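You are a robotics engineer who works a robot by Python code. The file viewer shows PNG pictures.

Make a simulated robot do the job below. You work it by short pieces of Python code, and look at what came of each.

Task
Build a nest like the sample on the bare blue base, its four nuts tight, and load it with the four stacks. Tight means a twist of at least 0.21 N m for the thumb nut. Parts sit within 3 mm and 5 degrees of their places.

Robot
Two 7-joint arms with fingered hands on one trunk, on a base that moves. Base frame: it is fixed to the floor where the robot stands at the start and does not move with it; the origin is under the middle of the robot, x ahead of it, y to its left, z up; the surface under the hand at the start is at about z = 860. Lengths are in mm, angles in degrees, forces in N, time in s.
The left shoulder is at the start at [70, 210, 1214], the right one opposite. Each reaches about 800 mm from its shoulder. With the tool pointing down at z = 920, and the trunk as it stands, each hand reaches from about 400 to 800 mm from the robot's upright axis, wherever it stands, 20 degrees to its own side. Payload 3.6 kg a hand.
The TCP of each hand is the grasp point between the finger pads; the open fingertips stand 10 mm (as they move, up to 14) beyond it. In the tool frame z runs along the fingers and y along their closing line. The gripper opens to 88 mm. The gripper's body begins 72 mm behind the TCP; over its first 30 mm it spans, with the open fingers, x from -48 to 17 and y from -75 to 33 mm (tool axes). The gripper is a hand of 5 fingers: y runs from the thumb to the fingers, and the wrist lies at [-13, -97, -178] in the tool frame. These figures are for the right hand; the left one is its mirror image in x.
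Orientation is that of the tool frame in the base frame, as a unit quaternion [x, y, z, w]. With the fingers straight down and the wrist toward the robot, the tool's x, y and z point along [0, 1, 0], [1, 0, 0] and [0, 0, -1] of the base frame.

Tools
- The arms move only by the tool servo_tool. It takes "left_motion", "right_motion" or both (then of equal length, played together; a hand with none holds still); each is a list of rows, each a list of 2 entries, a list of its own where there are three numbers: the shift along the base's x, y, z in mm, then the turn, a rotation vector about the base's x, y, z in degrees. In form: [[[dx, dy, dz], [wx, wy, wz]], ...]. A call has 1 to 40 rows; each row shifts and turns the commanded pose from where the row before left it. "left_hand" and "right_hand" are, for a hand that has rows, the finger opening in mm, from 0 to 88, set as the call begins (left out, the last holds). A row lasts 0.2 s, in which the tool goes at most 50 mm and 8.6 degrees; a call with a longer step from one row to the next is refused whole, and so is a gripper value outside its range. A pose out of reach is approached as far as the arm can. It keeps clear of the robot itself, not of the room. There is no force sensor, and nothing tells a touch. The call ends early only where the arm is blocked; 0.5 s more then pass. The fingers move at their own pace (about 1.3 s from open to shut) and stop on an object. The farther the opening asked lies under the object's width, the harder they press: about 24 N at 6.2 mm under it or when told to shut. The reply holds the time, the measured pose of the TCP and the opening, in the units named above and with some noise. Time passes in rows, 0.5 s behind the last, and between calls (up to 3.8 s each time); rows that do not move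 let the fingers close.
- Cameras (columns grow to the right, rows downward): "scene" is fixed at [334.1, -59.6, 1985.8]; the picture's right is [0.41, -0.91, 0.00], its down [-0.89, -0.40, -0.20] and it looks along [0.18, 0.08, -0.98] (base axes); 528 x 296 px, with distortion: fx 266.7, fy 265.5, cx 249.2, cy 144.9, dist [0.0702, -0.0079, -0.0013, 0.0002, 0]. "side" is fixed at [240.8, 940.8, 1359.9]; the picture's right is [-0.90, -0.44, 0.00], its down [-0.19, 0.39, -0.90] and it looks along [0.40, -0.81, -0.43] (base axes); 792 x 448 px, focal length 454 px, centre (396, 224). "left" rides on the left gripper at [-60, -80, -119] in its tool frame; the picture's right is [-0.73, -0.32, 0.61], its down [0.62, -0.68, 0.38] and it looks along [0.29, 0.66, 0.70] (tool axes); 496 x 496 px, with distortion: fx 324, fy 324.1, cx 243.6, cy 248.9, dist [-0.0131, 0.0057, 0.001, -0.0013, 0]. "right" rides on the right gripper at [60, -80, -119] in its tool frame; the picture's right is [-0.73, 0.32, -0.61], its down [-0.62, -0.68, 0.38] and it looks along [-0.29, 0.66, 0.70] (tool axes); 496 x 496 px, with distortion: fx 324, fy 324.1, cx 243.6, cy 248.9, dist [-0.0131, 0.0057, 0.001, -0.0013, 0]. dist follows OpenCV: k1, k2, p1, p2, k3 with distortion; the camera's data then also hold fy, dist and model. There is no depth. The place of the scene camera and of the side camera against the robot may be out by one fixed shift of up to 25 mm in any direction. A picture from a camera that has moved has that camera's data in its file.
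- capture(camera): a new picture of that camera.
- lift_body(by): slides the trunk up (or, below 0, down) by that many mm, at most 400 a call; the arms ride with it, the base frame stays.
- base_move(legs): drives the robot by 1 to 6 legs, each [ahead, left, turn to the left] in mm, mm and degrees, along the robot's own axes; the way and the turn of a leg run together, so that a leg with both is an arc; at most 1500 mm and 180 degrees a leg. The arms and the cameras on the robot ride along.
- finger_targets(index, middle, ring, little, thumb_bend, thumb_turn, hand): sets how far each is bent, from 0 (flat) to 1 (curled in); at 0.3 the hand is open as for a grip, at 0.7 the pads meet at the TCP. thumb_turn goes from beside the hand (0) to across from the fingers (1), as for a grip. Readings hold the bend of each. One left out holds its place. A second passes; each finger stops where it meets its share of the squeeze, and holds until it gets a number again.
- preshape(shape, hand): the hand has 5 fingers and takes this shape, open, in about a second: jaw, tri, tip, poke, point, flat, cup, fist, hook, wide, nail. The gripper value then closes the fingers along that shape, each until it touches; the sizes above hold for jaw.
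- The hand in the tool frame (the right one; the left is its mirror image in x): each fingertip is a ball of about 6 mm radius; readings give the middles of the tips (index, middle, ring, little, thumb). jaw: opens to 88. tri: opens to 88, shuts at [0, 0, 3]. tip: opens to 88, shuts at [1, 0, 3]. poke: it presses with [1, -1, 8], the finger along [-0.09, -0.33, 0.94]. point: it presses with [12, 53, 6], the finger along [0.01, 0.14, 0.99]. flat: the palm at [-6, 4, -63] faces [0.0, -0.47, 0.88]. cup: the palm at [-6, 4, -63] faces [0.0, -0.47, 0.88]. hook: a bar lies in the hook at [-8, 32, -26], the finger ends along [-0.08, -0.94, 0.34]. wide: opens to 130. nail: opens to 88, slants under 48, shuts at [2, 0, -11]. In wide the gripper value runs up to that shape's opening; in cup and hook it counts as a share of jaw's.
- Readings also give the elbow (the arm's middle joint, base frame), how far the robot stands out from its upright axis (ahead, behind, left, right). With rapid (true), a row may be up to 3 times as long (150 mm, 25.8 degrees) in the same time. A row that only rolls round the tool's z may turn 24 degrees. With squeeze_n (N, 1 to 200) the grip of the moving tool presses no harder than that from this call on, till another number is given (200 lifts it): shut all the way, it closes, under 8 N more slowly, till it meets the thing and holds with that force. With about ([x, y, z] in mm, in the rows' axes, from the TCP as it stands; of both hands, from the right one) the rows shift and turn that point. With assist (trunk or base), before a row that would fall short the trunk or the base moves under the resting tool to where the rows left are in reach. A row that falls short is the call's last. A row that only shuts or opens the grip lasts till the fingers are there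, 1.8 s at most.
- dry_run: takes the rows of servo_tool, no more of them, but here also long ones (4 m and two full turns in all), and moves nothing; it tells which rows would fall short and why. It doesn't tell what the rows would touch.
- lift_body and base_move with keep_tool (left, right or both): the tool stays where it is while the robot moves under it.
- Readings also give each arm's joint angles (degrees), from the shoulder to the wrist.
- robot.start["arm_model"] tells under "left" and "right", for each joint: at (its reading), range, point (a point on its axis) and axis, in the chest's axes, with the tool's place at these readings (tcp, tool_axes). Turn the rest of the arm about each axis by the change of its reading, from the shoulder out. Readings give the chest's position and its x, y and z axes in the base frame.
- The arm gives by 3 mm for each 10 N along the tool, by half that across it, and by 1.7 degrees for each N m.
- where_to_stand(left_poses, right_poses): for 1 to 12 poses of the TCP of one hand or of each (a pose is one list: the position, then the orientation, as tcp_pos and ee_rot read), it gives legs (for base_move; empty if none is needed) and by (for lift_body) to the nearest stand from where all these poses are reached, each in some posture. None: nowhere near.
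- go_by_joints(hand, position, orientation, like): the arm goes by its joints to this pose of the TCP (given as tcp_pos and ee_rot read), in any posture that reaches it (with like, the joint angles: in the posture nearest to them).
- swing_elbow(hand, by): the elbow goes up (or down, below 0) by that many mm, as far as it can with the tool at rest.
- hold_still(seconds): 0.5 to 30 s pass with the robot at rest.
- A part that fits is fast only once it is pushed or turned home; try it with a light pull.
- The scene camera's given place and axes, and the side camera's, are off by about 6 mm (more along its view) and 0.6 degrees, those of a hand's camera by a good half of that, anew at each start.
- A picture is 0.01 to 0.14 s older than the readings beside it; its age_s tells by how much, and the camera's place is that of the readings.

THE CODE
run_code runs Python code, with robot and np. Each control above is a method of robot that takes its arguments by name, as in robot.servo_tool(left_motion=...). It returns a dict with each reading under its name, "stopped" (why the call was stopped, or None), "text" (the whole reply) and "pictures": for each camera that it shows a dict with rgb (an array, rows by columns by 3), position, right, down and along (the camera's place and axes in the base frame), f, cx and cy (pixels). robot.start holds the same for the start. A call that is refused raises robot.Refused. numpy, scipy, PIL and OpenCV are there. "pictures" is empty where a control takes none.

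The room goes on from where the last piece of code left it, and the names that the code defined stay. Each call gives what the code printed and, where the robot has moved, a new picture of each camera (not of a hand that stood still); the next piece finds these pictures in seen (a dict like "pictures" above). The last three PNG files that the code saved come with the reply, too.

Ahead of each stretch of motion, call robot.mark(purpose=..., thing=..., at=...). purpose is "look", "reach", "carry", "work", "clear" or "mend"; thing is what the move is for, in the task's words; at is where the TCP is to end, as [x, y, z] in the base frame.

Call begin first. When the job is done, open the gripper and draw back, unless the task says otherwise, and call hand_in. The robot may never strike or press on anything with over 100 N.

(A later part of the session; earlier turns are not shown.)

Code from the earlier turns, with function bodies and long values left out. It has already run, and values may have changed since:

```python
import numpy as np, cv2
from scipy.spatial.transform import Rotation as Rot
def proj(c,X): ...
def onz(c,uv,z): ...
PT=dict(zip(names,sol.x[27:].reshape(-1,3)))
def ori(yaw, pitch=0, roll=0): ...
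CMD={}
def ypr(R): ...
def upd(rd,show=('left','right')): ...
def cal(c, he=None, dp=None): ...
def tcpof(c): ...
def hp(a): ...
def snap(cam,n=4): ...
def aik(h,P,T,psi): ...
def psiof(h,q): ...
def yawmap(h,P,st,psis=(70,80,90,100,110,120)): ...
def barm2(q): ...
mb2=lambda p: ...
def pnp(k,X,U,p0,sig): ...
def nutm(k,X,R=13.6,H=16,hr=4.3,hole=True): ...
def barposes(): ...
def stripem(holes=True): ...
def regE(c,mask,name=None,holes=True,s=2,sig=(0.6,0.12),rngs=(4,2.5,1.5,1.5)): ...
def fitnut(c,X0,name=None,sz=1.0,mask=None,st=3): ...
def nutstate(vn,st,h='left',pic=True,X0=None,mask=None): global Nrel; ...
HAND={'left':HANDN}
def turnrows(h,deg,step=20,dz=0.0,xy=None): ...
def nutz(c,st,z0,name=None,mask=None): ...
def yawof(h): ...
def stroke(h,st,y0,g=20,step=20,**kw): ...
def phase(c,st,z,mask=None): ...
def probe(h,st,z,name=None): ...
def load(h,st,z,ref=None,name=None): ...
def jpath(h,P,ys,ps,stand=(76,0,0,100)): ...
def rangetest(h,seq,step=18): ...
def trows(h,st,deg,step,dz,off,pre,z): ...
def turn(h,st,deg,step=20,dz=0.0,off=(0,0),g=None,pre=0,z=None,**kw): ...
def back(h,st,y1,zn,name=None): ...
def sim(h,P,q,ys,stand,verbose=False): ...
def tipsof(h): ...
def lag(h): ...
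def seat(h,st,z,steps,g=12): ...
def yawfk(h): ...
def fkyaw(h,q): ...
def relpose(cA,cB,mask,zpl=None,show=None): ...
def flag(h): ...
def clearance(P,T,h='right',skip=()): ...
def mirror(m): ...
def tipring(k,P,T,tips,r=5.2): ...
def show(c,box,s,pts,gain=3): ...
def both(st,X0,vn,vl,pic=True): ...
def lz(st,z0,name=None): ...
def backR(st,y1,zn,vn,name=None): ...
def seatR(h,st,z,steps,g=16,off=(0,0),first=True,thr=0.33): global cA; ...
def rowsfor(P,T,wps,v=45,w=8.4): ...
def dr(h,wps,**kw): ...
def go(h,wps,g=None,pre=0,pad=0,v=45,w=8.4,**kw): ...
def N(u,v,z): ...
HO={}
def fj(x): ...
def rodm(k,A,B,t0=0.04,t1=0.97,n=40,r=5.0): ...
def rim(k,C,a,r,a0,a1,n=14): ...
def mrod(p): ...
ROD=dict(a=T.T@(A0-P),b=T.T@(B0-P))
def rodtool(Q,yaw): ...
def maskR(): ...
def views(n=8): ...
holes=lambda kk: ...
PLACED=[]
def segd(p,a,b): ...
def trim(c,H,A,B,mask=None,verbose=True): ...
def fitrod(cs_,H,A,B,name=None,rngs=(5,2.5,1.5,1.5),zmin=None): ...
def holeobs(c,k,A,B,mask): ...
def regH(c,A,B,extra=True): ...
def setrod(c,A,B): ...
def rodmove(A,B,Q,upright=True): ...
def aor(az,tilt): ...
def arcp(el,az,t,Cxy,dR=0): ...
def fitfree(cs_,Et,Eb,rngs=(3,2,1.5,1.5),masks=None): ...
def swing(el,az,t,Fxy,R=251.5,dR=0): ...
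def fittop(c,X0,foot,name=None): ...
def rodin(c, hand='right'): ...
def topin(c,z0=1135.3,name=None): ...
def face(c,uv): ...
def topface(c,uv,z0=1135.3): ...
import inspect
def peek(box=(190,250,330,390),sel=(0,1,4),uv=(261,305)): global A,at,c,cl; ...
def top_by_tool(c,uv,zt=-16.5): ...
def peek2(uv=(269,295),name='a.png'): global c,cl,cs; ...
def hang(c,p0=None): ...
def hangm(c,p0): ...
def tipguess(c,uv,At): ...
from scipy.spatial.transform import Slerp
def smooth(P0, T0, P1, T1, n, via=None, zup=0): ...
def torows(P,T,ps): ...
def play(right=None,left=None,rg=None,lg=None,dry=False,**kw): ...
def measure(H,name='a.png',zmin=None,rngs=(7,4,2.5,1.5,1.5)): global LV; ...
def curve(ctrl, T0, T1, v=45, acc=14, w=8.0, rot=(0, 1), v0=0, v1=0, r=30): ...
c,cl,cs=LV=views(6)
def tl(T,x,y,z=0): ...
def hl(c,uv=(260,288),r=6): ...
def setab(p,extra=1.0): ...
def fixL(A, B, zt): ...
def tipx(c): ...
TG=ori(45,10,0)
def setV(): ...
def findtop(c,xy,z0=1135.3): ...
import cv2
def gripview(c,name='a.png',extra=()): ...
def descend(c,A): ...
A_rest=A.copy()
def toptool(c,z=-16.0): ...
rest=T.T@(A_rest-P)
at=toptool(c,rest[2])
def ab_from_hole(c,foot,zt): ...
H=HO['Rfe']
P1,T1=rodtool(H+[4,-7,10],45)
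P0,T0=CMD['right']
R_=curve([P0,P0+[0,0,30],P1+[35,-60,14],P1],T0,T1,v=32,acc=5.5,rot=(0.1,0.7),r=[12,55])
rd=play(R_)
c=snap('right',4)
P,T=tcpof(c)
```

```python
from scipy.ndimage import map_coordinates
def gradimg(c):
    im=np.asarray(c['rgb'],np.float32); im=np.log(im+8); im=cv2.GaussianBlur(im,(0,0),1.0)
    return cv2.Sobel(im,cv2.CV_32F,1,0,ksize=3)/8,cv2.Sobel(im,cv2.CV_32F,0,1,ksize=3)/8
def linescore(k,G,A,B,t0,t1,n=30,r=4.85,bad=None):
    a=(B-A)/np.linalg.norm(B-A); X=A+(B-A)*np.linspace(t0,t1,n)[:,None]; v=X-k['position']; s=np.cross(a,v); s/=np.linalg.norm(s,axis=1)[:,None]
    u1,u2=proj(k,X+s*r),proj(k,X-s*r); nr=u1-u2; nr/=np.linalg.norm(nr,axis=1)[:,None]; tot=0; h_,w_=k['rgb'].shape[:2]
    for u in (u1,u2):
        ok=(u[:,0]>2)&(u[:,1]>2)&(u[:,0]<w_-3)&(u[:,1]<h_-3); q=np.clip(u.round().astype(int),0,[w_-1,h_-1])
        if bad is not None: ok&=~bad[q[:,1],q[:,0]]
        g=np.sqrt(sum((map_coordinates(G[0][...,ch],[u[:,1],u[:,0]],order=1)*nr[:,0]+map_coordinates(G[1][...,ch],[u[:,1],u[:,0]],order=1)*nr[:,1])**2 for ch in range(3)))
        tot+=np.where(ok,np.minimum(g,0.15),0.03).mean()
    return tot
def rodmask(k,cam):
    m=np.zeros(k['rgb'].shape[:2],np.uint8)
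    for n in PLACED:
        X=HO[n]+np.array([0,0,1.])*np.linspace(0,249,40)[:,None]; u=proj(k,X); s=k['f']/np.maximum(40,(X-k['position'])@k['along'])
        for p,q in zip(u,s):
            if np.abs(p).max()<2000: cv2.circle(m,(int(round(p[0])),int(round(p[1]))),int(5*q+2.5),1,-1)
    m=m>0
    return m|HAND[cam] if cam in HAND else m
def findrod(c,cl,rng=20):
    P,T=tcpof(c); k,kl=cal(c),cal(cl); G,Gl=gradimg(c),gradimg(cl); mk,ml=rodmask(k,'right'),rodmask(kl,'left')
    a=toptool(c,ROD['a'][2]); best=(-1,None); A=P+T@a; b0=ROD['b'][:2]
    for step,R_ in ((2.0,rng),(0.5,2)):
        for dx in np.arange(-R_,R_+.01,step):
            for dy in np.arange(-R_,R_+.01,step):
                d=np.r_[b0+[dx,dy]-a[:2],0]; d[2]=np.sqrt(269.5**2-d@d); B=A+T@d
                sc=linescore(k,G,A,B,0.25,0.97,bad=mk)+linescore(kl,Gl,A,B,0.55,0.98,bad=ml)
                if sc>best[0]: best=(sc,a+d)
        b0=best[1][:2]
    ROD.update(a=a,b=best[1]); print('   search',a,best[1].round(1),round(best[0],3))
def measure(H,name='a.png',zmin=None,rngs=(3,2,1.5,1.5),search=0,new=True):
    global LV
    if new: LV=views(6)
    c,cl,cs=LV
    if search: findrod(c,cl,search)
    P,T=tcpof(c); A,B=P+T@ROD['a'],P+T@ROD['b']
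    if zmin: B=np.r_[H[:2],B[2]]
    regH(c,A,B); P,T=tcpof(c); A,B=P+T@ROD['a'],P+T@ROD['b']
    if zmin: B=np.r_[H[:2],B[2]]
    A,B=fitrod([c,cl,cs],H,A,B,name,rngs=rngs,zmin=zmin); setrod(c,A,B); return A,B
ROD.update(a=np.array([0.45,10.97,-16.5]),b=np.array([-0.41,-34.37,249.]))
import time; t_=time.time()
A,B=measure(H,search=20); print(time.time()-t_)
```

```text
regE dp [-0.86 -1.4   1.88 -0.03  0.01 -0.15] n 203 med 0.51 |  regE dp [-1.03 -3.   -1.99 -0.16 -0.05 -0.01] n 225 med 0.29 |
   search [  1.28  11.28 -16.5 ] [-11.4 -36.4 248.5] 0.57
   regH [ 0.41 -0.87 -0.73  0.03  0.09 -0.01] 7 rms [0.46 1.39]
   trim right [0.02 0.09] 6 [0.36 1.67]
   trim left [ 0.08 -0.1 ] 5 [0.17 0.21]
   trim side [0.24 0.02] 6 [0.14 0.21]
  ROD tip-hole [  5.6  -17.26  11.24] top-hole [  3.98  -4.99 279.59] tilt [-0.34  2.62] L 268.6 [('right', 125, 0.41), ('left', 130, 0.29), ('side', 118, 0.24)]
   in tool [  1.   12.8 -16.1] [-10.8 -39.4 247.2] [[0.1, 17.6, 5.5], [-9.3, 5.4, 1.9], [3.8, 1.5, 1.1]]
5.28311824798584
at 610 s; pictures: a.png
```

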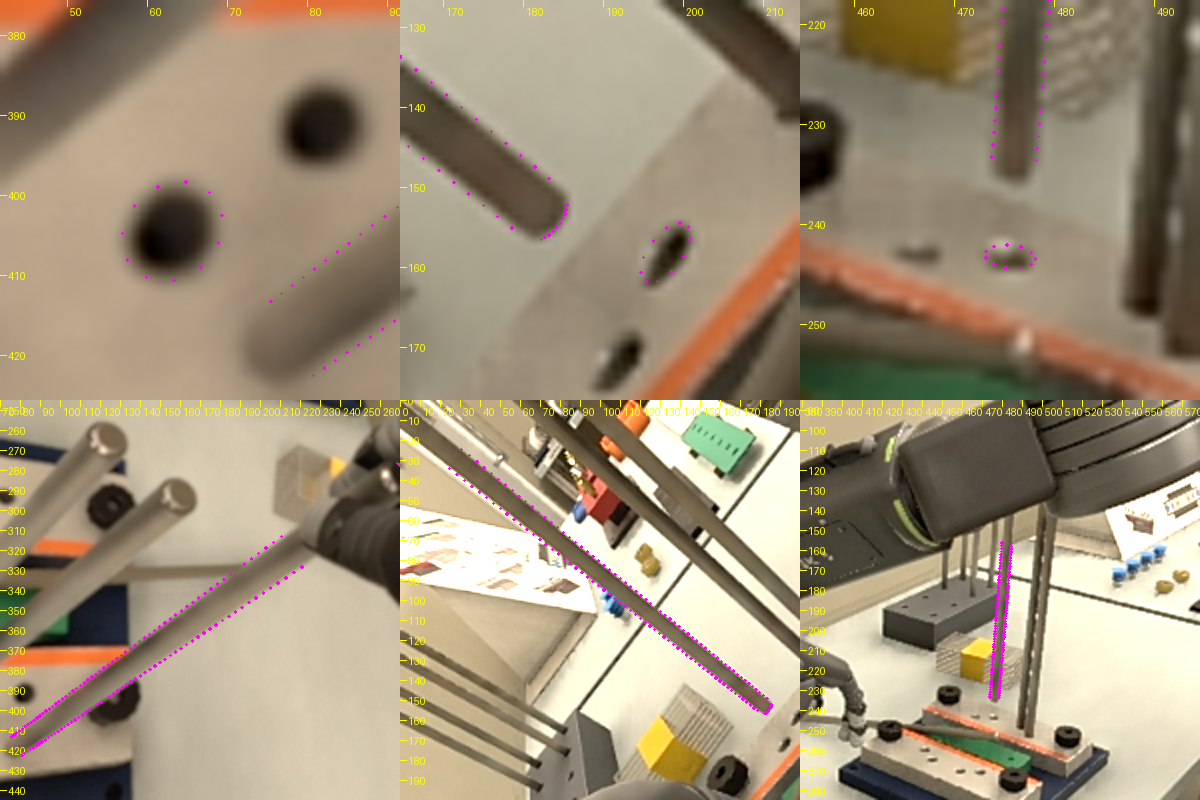

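```python
s_=inspect.getsource(trim).replace("proj(k,b+(a-b)*0.6)","proj(k,b+(a-b)*(1.0 if c['cam']=='right' else 0.6))"); exec(s_)
s_=inspect.getsource(regH).replace("sg=[0.15]*len(Xs)","bad=rodmask(k,'x'); bad=cv2.dilate(bad.astype(np.uint8),np.ones((9,9),np.uint8))>0; keep=[i for i,u in enumerate(Us) if not bad[int(u[1]),int(u[0])]]; Xs=[Xs[i] for i in keep]; Us=[Us[i] for i in keep]; sg=[0.15]*len(Xs)").replace("proj(k,b+(a-b)*0.6)","proj(k,a)"); exec(s_)
def linmove(P1,T1,n=4):
    P0,T0=CMD['right']; sl=Slerp([0,1],Rot.from_matrix([T0,T1]))
    return [(P0+(P1-P0)*i/n,sl(i/n).as_matrix()) for i in range(1,n+1)]
P1,T1=rodmove(A,B,H+[0,0,5.0])
rd=play(linmove(P1,T1,4))
A,B=measure(H,search=10)
```

```text
t=611.4 right pos [ 470.9   63.4 1154.2] ypr [44.83 11.08  2.38] gap 1.2 err [-1.9  1.   1.8] rot [-0.08  0.22 -0.21]
  regE dp [ 0.3  -1.47  0.39  0.08  0.06  0.09] n 214 med 0.5 |  regE dp [-1.07 -3.28 -2.07 -0.12 -0.06 -0.02] n 226 med 0.29 |
   search [  0.97  11.83 -16.07] [-13.8 -39.4 248.1] 0.53
   regH [ 0.17 -1.42  0.01  0.09  0.12 -0.07] 5 rms [0.11 0.18]
   trim right [ 0.01 -0.03] 3 [0.14 0.16]
   trim left [ 0.19 -0.24] 4 [0.23 0.26]
   trim side [0.3  0.03] 5 [0.17 0.27]
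  ROD tip-hole [ 0.71 -3.67  5.5 ] top-hole [ -0.21  -0.65 274.33] tilt [-0.2   0.64] L 268.8 [('right', 124, 0.63), ('left', 130, 0.3), ('side', 120, 0.24)]
   in tool [  0.6  13.1 -15.6] [-13.4 -40.  247.5] [[0.1, 17.6, 5.5], [-9.3, 5.4, 1.9], [3.8, 1.5, 1.1]]
at 611 s; pictures: scene, right, side, a.png
```

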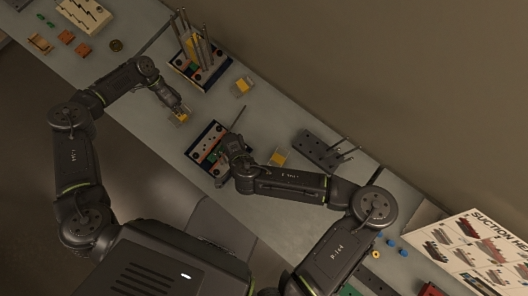

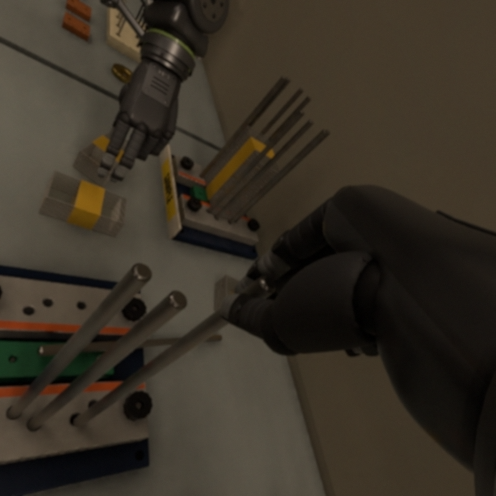

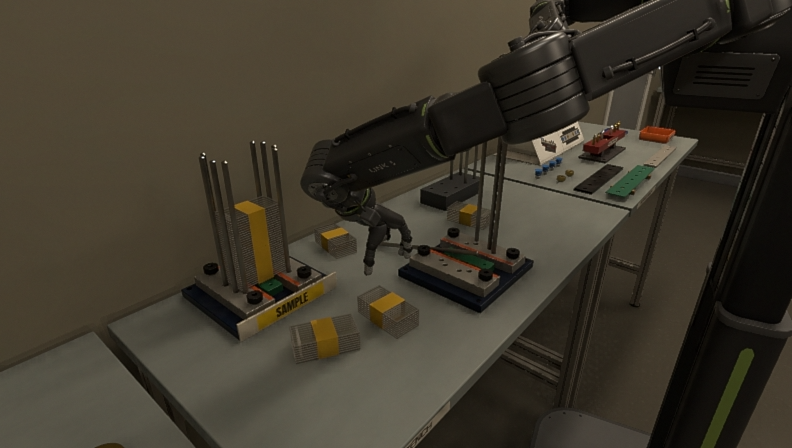

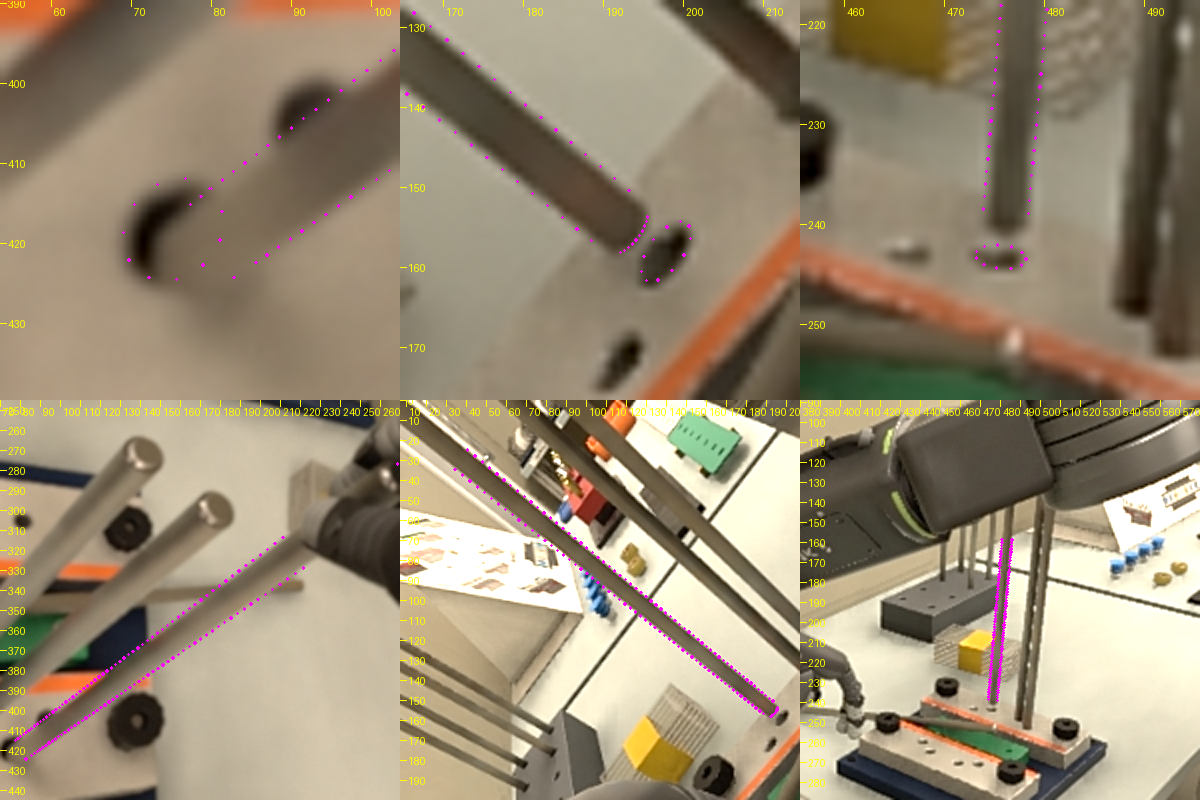

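```python
def relen():
    ROD['b']=ROD['a']+(ROD['b']-ROD['a'])/np.linalg.norm(ROD['b']-ROD['a'])*269.0
def over(A,B,H,z=3.5):
    P1,T1=rodmove(A,B,H+[0,0,z],upright=False); play(linmove(P1,T1,4)); relen()
    A,B=measure(H,rngs=(3.5,2,1.5,1.5)); relen(); a=(B-A)/np.linalg.norm(B-A)
    return A,B,(A+a*(H[2]-A[2])/a[2]-H)[:2]
def enter(e,z=3.5,depth=5):
    P0,T0=CMD['right']; d=-np.r_[e,0]
    ps=[(P0+d*0.5+[0,0,-1],T0),(P0+d+[0,0,-2],T0),(P0+d+[0,0,-z-1],T0),(P0+d+[0,0,-z-depth],T0)]
    play(ps); A,B=measure(H,zmin=H[2]+2,rngs=(3.5,2,1.5,1.5)); print(hl(LV[0]),tipsof('right')); return A,B
A,B,e=over(A,B,H); print('err',e,hl(LV[0]))
if np.linalg.norm(e)<1.5: A,B=enter(e)
```

```text
t=612.6 right pos [ 470.    67.1 1150.9] ypr [44.83 11.08  2.38] gap 1.2 err [-2.1  1.1  0.5] rot [-0.08  0.22 -0.21]
  regE dp [ 0.36 -0.88 -0.03  0.09  0.2   0.1 ] n 213 med 0.46 |  regE dp [-1.   -3.03 -1.87 -0.14 -0.05 -0.02] n 226 med 0.3 |
   regH [-0.4  -1.05 -0.05  0.11  0.12 -0.06] 4 rms [0.19 0.1 ]
   trim right [ 0.02 -0.01] 3 [0.17 0.08]
   trim left [ 0.15 -0.19] 4 [0.2  0.26]
   trim side [0.3  0.03] 5 [0.17 0.24]
  ROD tip-hole [-1.35  0.55 -0.26] top-hole [ -1.57   4.11 269.57] tilt [-0.04  0.76] L 269.9 [('right', 121, 0.5), ('left', 130, 0.31), ('side', 120, 0.24)]
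   in tool [  0.8  13.4 -12.6] [-13.4 -40.7 251.4] [[0.1, 17.6, 5.5], [-9.3, 5.4, 1.9], [3.8, 1.5, 1.1]]
err [-1.35  0.56] [262.45 281.63]
t=613.7 right pos [ 472.1   67.5 1143. ] ypr [44.83 10.93  2.44] gap 0.0 err [-1.3  2.   1.1] rot [-0.14  0.37 -0.2 ]
  regE dp [ 0.23 -1.59  0.86 -0.03  0.12  0.11] n 215 med 0.53 |  regE dp [-1.1  -2.98 -1.85 -0.14 -0.05 -0.01] n 224 med 0.3 |
   regH [-0.25 -2.38  0.82  0.08  0.1  -0.05] 5 rms [0.19 0.14]
   trim right [0.05 0.01] 3 [0.18 0.05]
   trim left [ 0.19 -0.24] 4 [0.21 0.21]
   trim side [0.31 0.03] 5 [0.19 0.25]
  ROD tip-hole [  0.73   0.16 -11.01] top-hole [  0.76   3.08 258.39] tilt [0.01 0.62] L 269.4 [('right', 127, 0.49), ('left', 120, 0.3), ('side', 120, 0.17)]
   in tool [  1.1  11.9 -10.6] [-12.8 -41.5 253.1] [[0.3, 13.8, 4.9], [-8.3, 4.3, 0.8], [2.6, 3.0, -0.1]]
[260.7  282.62] [[0.3, 13.8, 4.9], [-8.3, 4.3, 0.8], [2.6, 3.0, -0.1]]
at 614 s; pictures: scene, right, side, a.png
```

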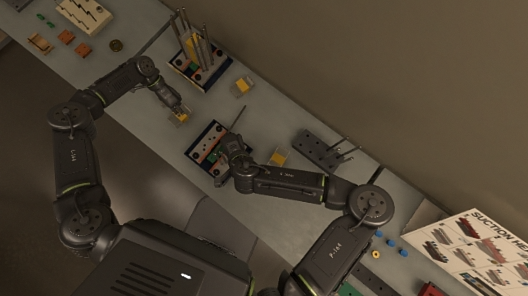

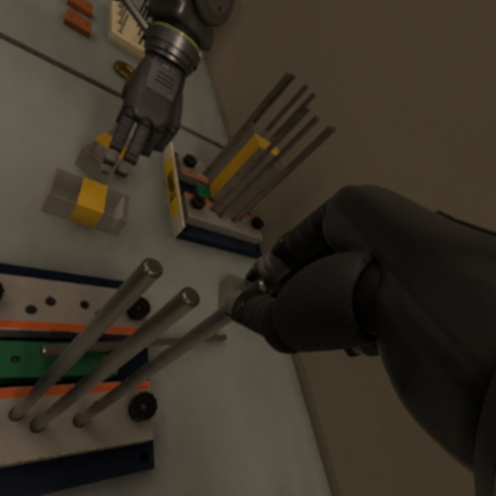

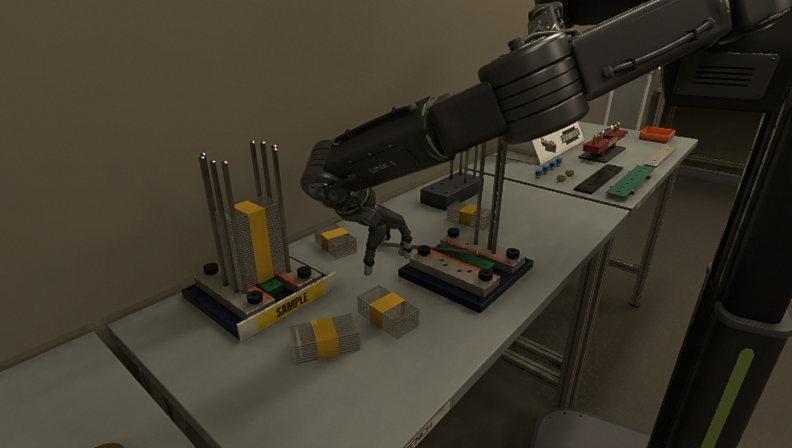

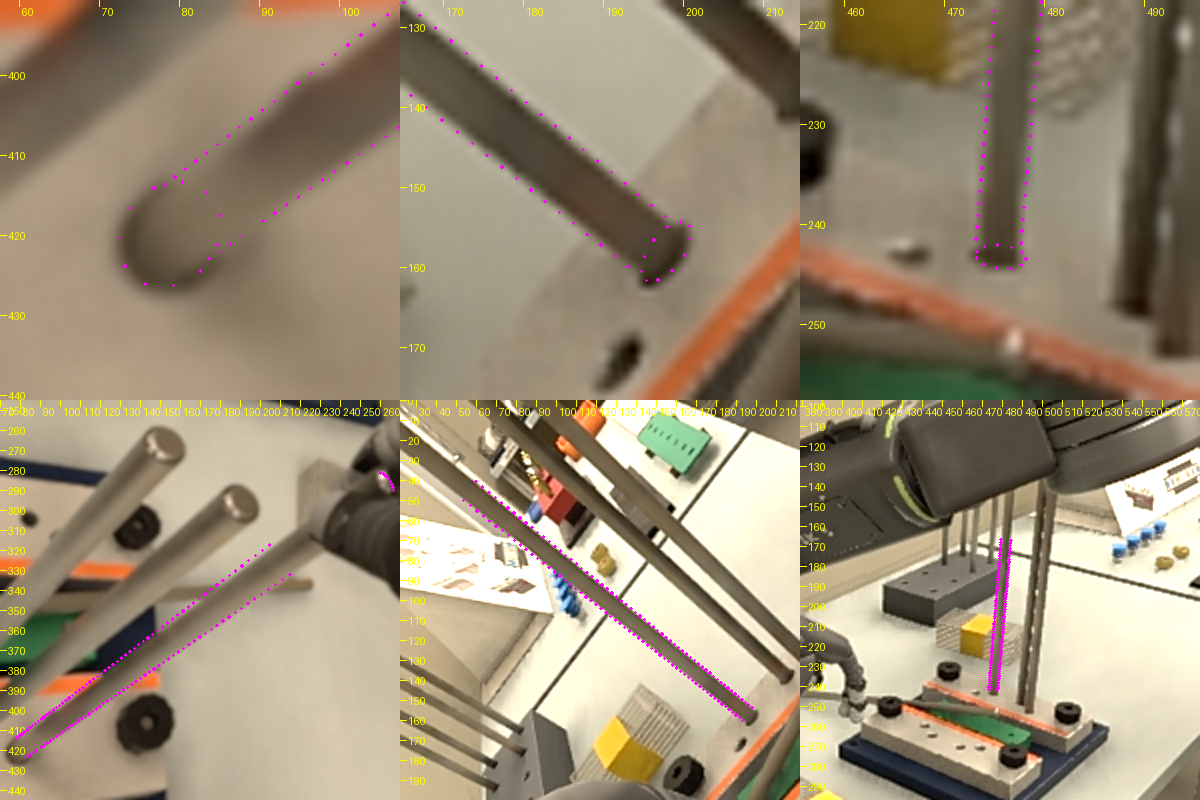

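```python
def seat(A,H,name,nxt=None,ztop=None):
    P0,T0=CMD['right']; c=LV[0]; P,T=tcpof(c); top=P+T@toptool(c,-15.8)
    d=np.r_[(H-A)[:2],0]; dz=-(top[2]-H[2]-249.2)+0.5; print('  seat dz',dz.round(1),d.round(1)); assert -19<dz<-5
    play([(P0+d*0.6+[0,0,dz*0.25],T0),(P0+d+[0,0,dz*0.6],T0),(P0+d+[0,0,dz*0.9],T0),(P0+d+[0,0,dz],T0)])
    c=snap('right',3); print(hl(c))
    robot.mark(purpose='clear',thing='rod',at=(P0+[0,0,20]).round(0).tolist())
    rd=robot.finger_targets(thumb_bend=0.62,hand='right'); upd(rd,[]); PLACED.append(name)
    P0,T0=CMD['right']; dy=tl(ori(ypr(T0)[0]),-0.5,2.0)
    play([(P0+dy+[0,0,5],T0),(P0+dy+[0,0,20],T0),(P0+dy+[0,0,34],T0)])
    c=snap('right',6); regE(c,HAND['right'],sig=(1.5,0.2),rngs=(3,2,1.5,1.5)); k=cal(c)
    pts=[proj(k,HO[n]+[0,0,249.2]) for n in PLACED]; u=pts[-1].astype(int)
    show(c,(u[0]-110,u[1]-60,u[0]+50,u[1]+50),6,pts,gain=3).save('b.png'); return c
def torack(n):
    robot.mark(purpose='reach',thing='rod',at=np.r_[PT['f'+n][:2],1117].round(0).tolist())
    P0,T0=CMD['right']; P1=np.r_[PT['f'+n][:2]+[2.0,-1.0],1153.]; dd=(P1-P0)*[1,1,0]; dd/=np.linalg.norm(dd)
    rd=play(curve([P0,P0+dd*36+[0,0,6],P1-dd*50+[0,0,12],P1],T0,TG,v=48,acc=20),rg=8)
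    setV()
    c=snap('right',6); A,at=findtop(c,PT['f'+n]); gripview(c,'a.png',[proj(cal(c),A)])
    assert np.linalg.norm(A[:2]-PT['f'+n][:2])<4
    return c,A
cK=seat(A,H,'Rfe')
c,A_rest=torack('N2')
```

```text
seat dz -13.6 [-0.8 -3.1  0. ]
t=615.0 right pos [ 471.1   63.3 1130.6] ypr [44.83 11.08  2.38] gap 0.0 err [-1.5  0.9  2.3] rot [-0.08  0.22 -0.21]
[260.97 283.15]
t=617.4 right pos [ 472.1   64.1 1164.2] ypr [44.83 11.08  2.38] gap 14.6 err [-2.3  0.6  1.9] rot [-0.08  0.22 -0.21]
  regE dp [-1.32 -1.26  0.4   0.03  0.03  0.07] n 213 med 0.5
t=620.7 right pos [ 617.3 -272.1 1156.1] ypr [44.93  9.8   0.34] gap 7.2 err [-1.3  0.5  3.1] rot [ 0.1   0.38 -0.07]
  V [0.65, 0.73, 0.95, 0.96, 0.6, 1.0] [[1.3, 10.7, 2.9], [-9.2, 2.7, -2.6], [-0.9, -21.1, 2.1]]
  face [213.8  327.09] top [ 616.85 -271.15 1135.3 ] in tool [ 1.84 -3.59 18.54] hand-cmd [-0.08  0.35  1.17]
at 623 s; pictures: scene, right, side, b.png, a.png
```

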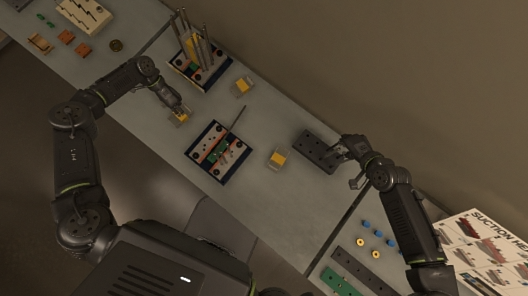

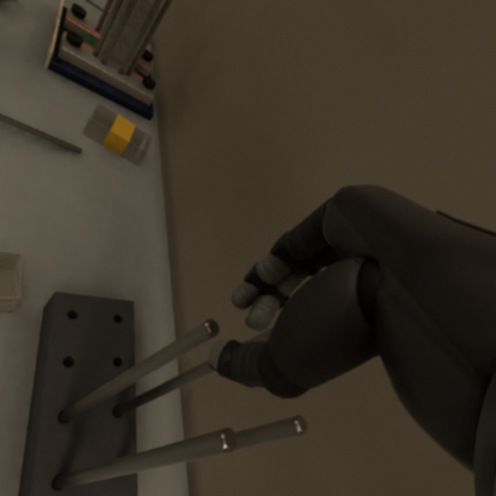

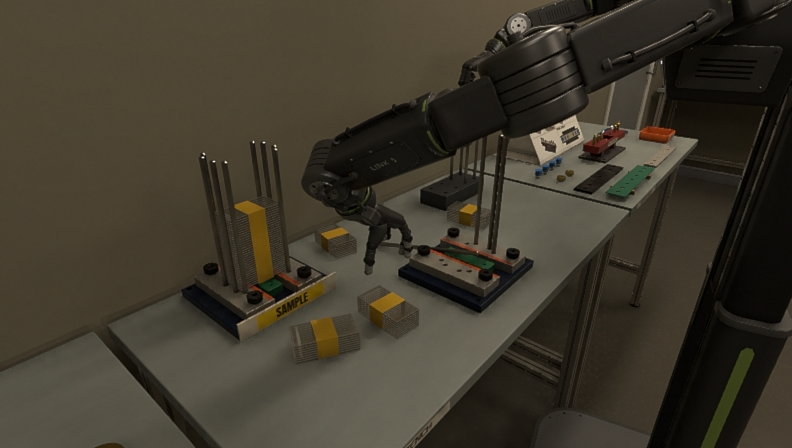

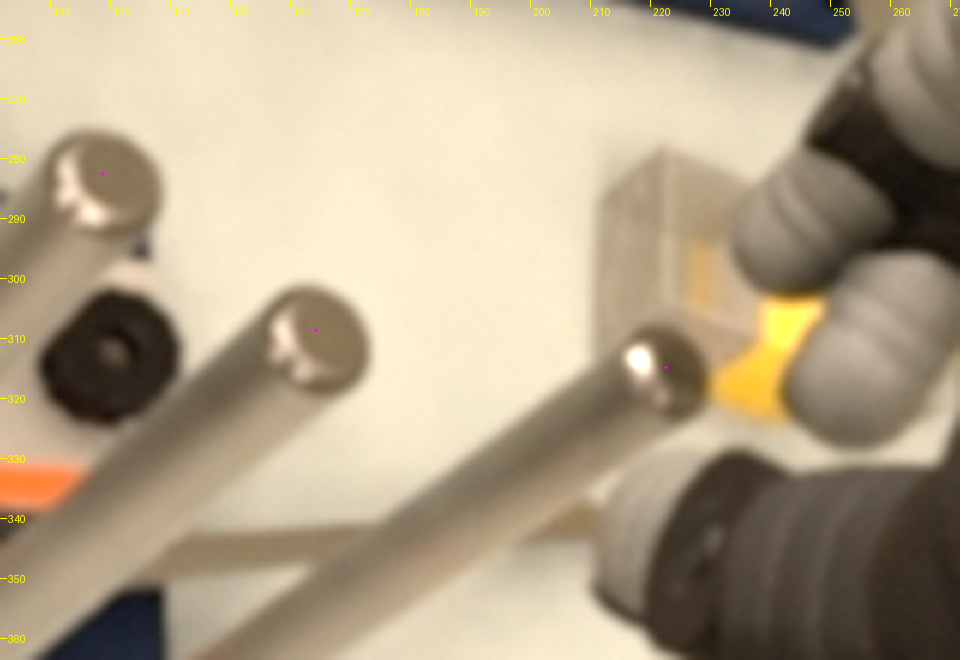

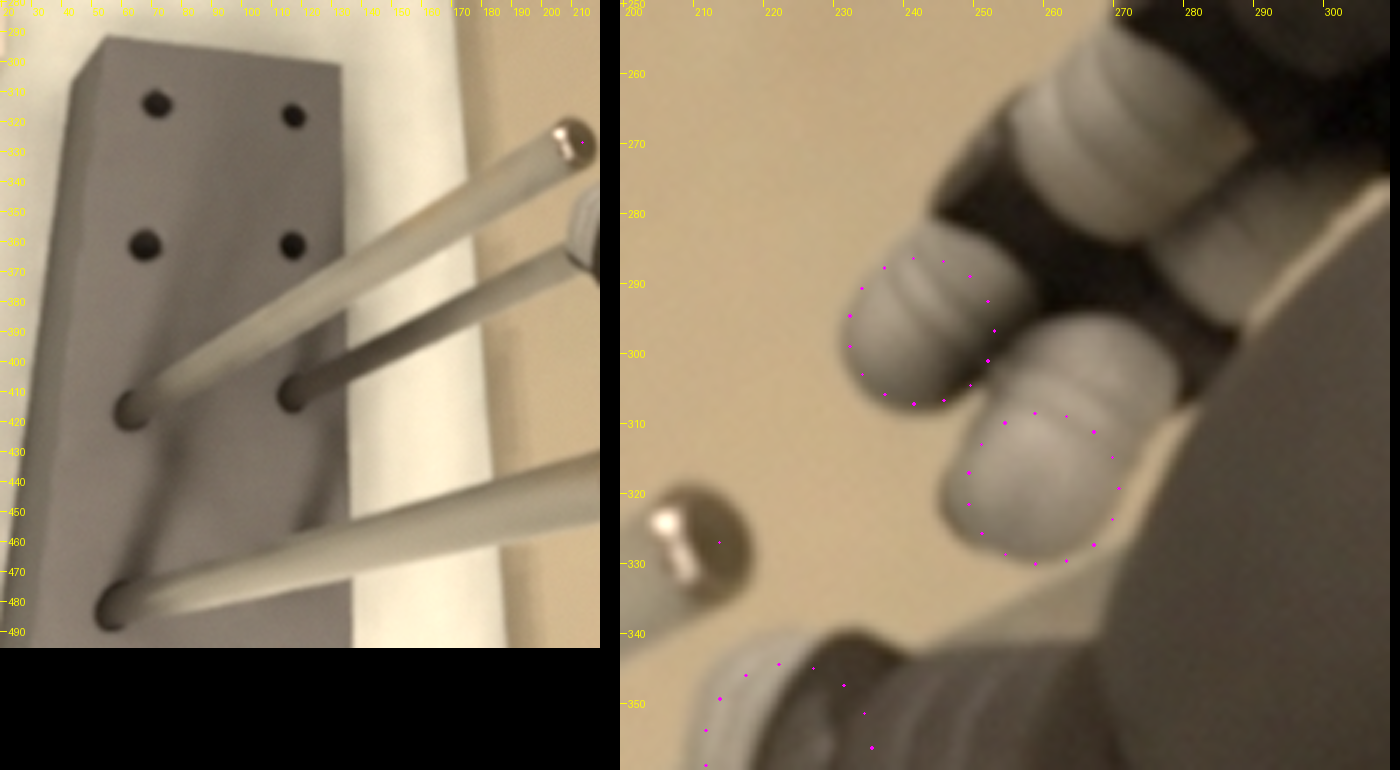

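```python
def pick(c,A_rest):
    P,T=tcpof(c); P0,T0=CMD['right']; fy=T0[:,1]*[1,1,0]; fy/=np.linalg.norm(fy)
    d=(A_rest-T@np.array([-2.3,1.0,-18.2]))-P; dxy=d*[1,1,0]; dz=d*[0,0,1]
    play([(P0+dxy*0.7+dz*0.15,T0),(P0+dxy+dz*0.4,T0),(P0+dxy+dz*0.72,T0),(P0+dxy+dz*0.95,T0),(P0+dxy+dz-fy*4,T0),(P0+dxy+dz-fy*7,T0)])
    c=snap('right',4); P,T=tcpof(c); rest=T.T@(A_rest-P); at=toptool(c,rest[2]); print('  seated',hl(c,(260,297)),at,rest.round(1),tipsof('right'))
    if not(-3.5<at[0]<1.0 and 0.5<at[1]<7): gripview(c); raise RuntimeError('not seated')
    rd=robot.finger_targets(thumb_bend=0.75,hand='right'); upd(rd,[]); print('  ',tipsof('right'))
    c=snap('right',4); P,T=tcpof(c); rest=T.T@(A_rest-P); at=toptool(c,rest[2]); h0=hl(c); print('  gripped',h0,at,rest.round(2)); gripview(c,'b.png')
    if not(-2<at[0]<1.8 and at[1]>8): raise RuntimeError('grip odd')
    robot.mark(purpose='carry',thing='rod',at=(P+[0,0,32]).round(0).tolist())
    P0,T0=CMD['right']; d=T@(rest-at)*[1,1,0]
    play([(P0+d+[0,0,1],T0),(P0+d+[0,0,9],T0),(P0+d+[0,0,22],T0),(P0+d+[0,0,32],T0)])
    c=snap('right',4); print('  lifted',hl(c),toptool(c,rest[2]),tipsof('right')); gripview(c)
    if np.linalg.norm(hl(c)-h0)>2.5: raise RuntimeError('slipped')
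    ab_from_hole(c,A_rest,rest[2]); return c
c=pick(c,A_rest)
H=HO['Rfc']
for yw in (70,80,90):
    P1,T1=rodtool(H+[8,-5,10],yw); P0,T0=CMD['right']
    R_=curve([P0,P0+[0,0,30],P1+[15,-70,16],P1],T0,T1,v=32,acc=5.5,rot=(0.1,0.85),r=[12,55]); print(yw,play(R_,dry=True)[:150])
```

```text
t=625.0 right pos [ 609.6 -272.7 1116.9] ypr [44.92  9.84  0.23] gap 16.2 err [-2.2  0.6  0.9] rot [ 0.05  0.28 -0.08]
  seated [262.19 299.8 ] [ -2.51   3.96 -15.49] [ -3.8   8.7 -15.5] [[1.6, 9.5, 3.0], [-9.0, 8.3, 2.9], [-0.9, -21.1, 2.1]]
   [[1.3, 10.6, 4.0], [-9.2, 6.4, 2.9], [4.5, 0.2, 0.2]]
  gripped [264.32 297.85] [ -3.75   5.43 -15.2 ] [ -2.74   7.06 -15.2 ]
Traceback (most recent call last):
  File "code249", line 16, in <module>
    c=pick(c,A_rest)
  File "code249", line 9, in pick
    if not(-2<at[0]<1.8 and at[1]>8): raise RuntimeError('grip odd')
                                      ^^^^^^^^^^^^^^^^^^^^^^^^^^^^^^
RuntimeError: grip odd
at 627 s; pictures: scene, right, side, b.png
```

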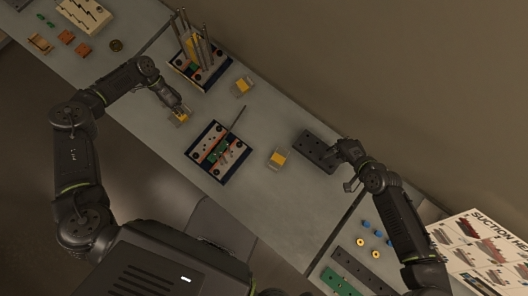

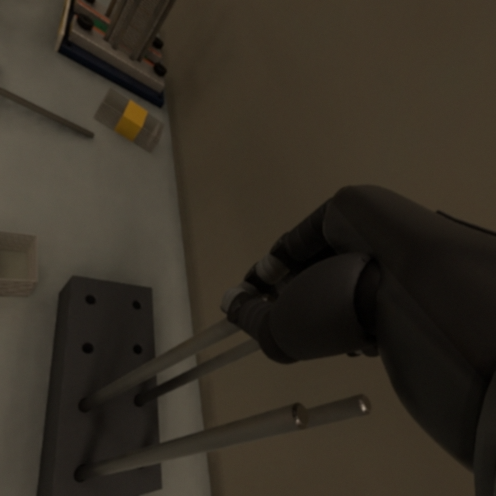

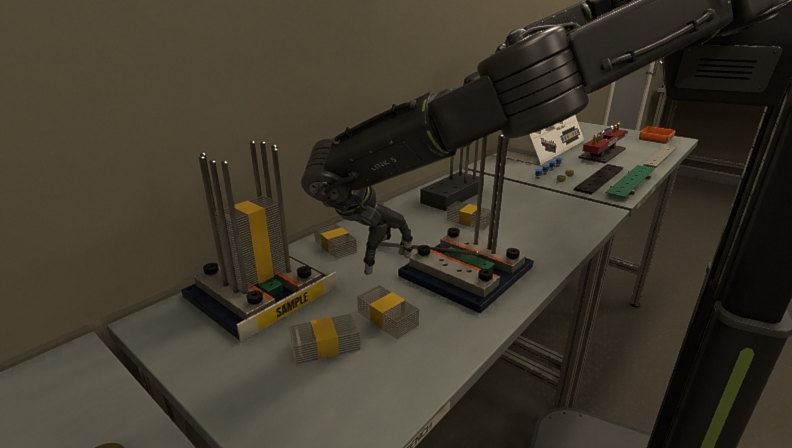

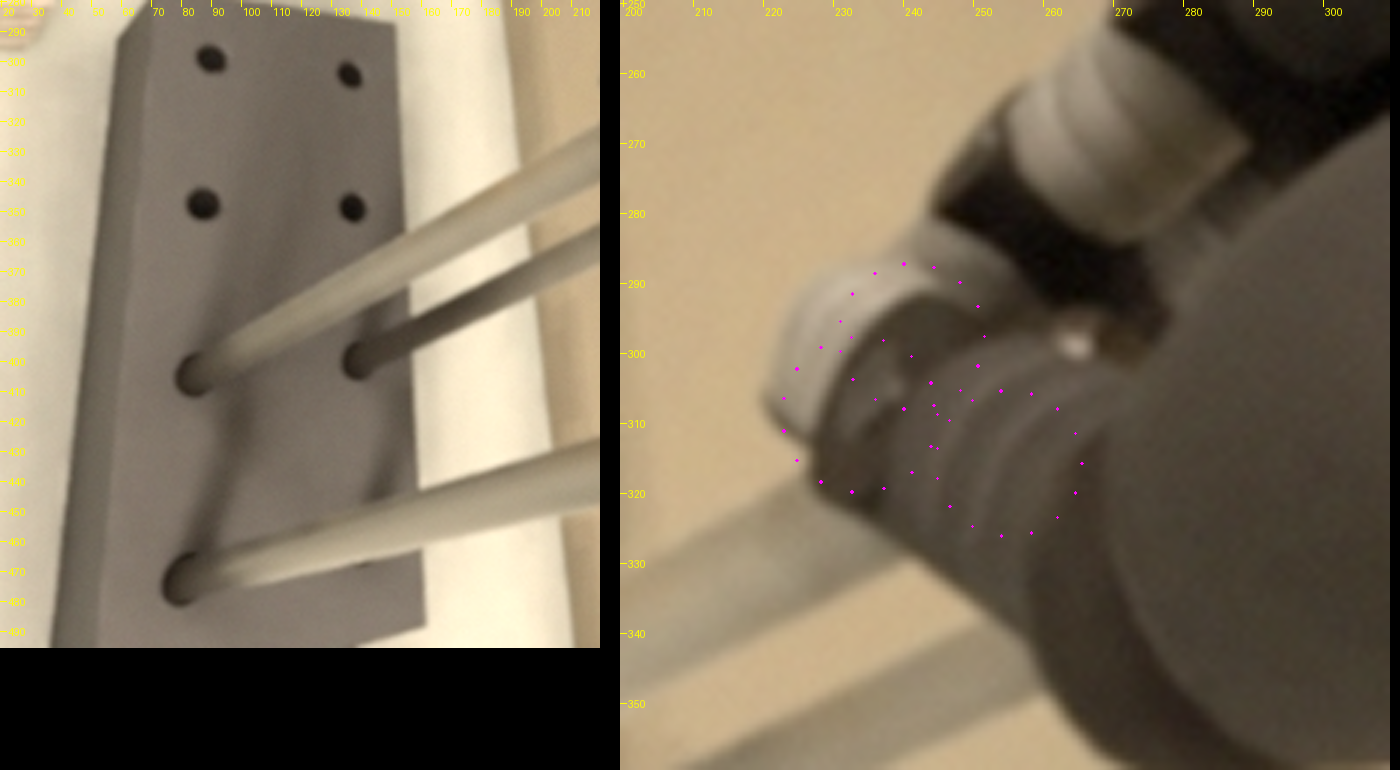

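```python
robot.mark(purpose='mend',thing='rod',at=[611,-274,1116])
rd=robot.finger_targets(thumb_bend=0.61,hand='right'); upd(rd,[]); print(tipsof('right'))
c=snap('right',4); P,T=tcpof(c); rest=T.T@(A_rest-P); print(toptool(c,rest[2]),rest)
P0,T0=CMD['right']
d1=T@(rest-[-0.8,1.5,rest[2]])*[1,1,0]; d2=T@(rest-[-0.8,5.5,rest[2]])*[1,1,0]
play([(P0+d1+[0,0,-1],T0),(P0+d1+[0,0,-1],T0),(P0+d2+[0,0,-1],T0)])
c=snap('right',4); P,T=tcpof(c); rest=T.T@(A_rest-P); at=toptool(c,rest[2]); print('  seated',hl(c,(260,297)),at,rest.round(1),tipsof('right')); gripview(c)
```

```text
[[0.6, 10.1, 3.3], [-9.0, 6.9, 4.0], [-0.6, -17.0, 1.8]]
[ -1.41   3.87 -15.53] [ -2.77   7.77 -15.53]
t=628.5 right pos [ 613.  -271.5 1117.5] ypr [44.9   9.93  0.02] gap 12.2 err [-1.8  1.6  2.5] rot [-0.03  0.07 -0.1 ]
  seated [261.57 298.39] [ -1.18   3.37 -16.73] [ -2.4   6.3 -16.7] [[0.6, 10.1, 3.3], [-9.0, 6.9, 4.0], [-0.6, -17.0, 1.8]]
at 629 s; pictures: scene, right, side, a.png
```

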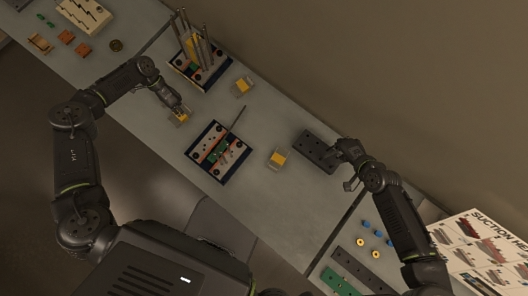

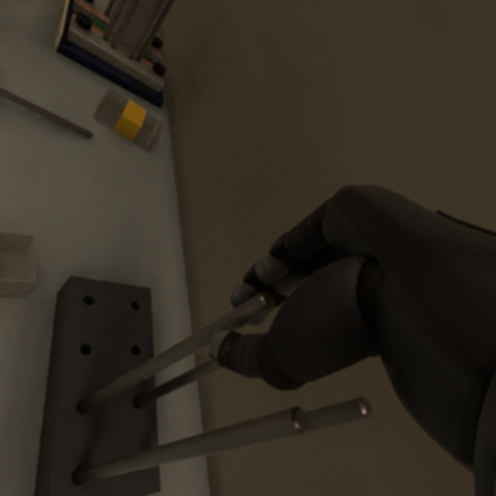

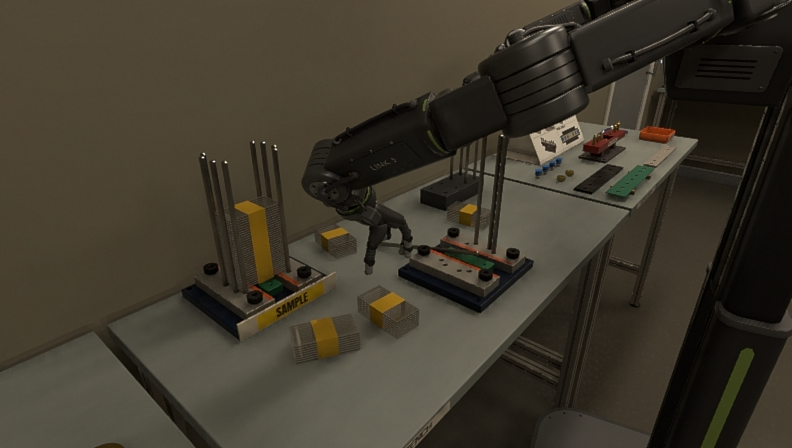

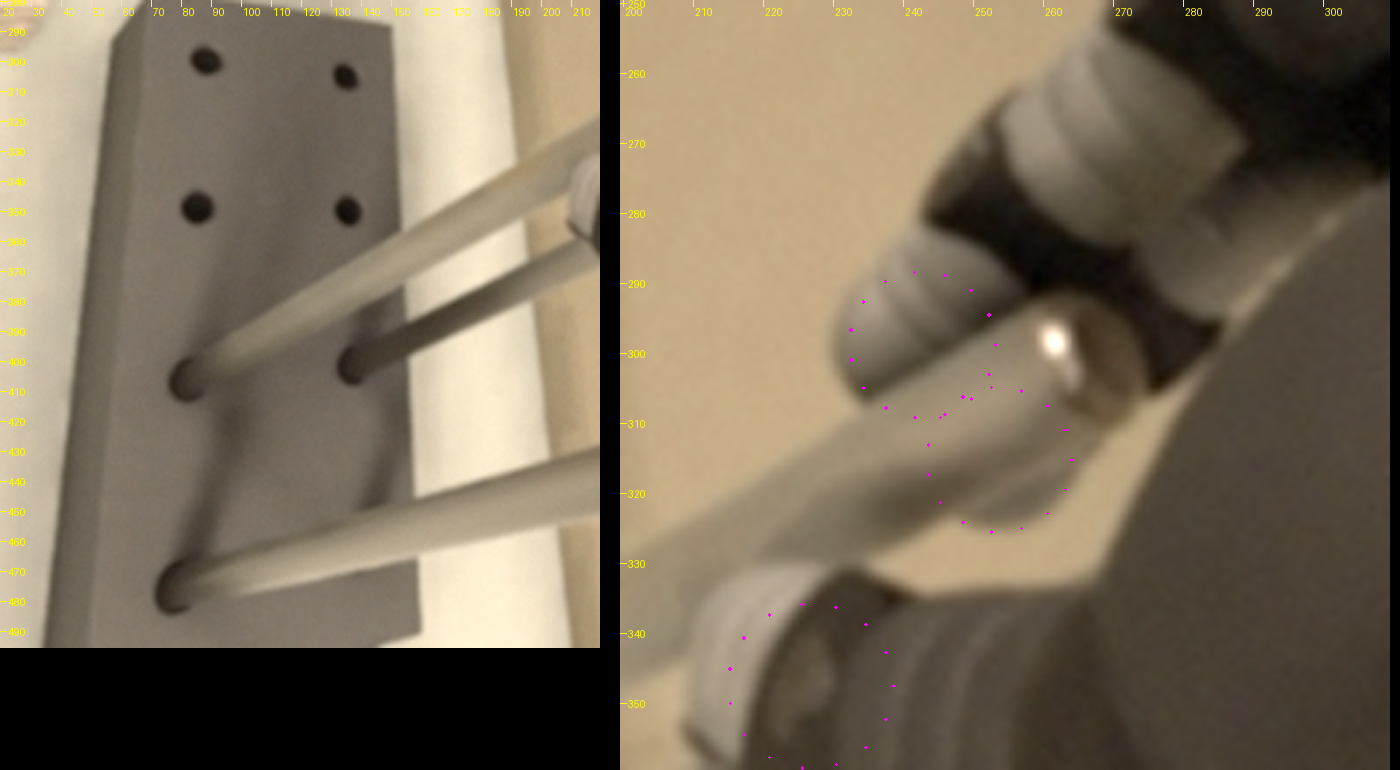

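```python
def close_lift(A_rest,tb=0.75):
    rd=robot.finger_targets(thumb_bend=tb,hand='right'); upd(rd,[]); print('  ',tipsof('right'))
    c=snap('right',4); P,T=tcpof(c); rest=T.T@(A_rest-P); at=toptool(c,rest[2]); h0=hl(c); print('  gripped',h0,at,rest.round(2)); gripview(c,'b.png')
    if not(-2<at[0]<2.0 and at[1]>8): raise RuntimeError('grip odd')
    robot.mark(purpose='carry',thing='rod',at=(P+[0,0,32]).round(0).tolist())
    P0,T0=CMD['right']; d=T@(rest-at)*[1,1,0]
    play([(P0+d+[0,0,1],T0),(P0+d+[0,0,9],T0),(P0+d+[0,0,22],T0),(P0+d+[0,0,32],T0)])
    c=snap('right',4); print('  lifted',hl(c),toptool(c,rest[2]),tipsof('right')); gripview(c)
    if np.linalg.norm(hl(c)-h0)>2.5: raise RuntimeError('slipped')
    ab_from_hole(c,A_rest,rest[2]); return c
c=close_lift(A_rest)
H=HO['Rfc']
for yw in (70,80,90):
    P1,T1=rodtool(H+[8,-5,10],yw); P0,T0=CMD['right']
    R_=curve([P0,P0+[0,0,30],P1+[15,-70,16],P1],T0,T1,v=32,acc=5.5,rot=(0.1,0.85),r=[12,55]); print(yw,play(R_,dry=True)[:150])
```

```text
[[0.9, 16.5, 4.7], [-9.5, 7.9, 2.8], [4.4, 0.3, 1.1]]
  gripped [264.94 282.82] [  0.21  11.19 -17.3 ] [ -2.37   6.51 -17.3 ]
t=630.9 right pos [ 612.6 -276.6 1148. ] ypr [44.9   9.93  0.02] gap 1.3 err [-0.7  1.6  1. ] rot [-0.03  0.07 -0.1 ]
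  lifted [264.58 284.48] [  0.09  10.28 -17.3 ] [[0.9, 16.5, 4.7], [-9.6, 7.6, 2.5], [4.4, 0.3, 1.1]]
{'a': array([  0.09,  10.28, -17.3 ]), 'b': array([  0.01, -36.39, 248.13])}
70 every row is in reach
right fingertips at the last pose, as now bent (base frame): [[506.0, 82.0, 1158.0], [513.0, 71.0, 1159.0], [516.0, 46.0, 1205.0
80 every row is in reach
right fingertips at the last pose, as now bent (base frame): [[504.0, 82.0, 1158.0], [513.0, 72.0, 1159.0], [520.0, 48.0, 1205.0
90 every row is in reach
right fingertips at the last pose, as now bent (base frame): [[503.0, 83.0, 1158.0], [514.0, 74.0, 1158.0], [525.0, 52.0, 1205.0
at 631 s; pictures: scene, right, side, b.png, a.png
```

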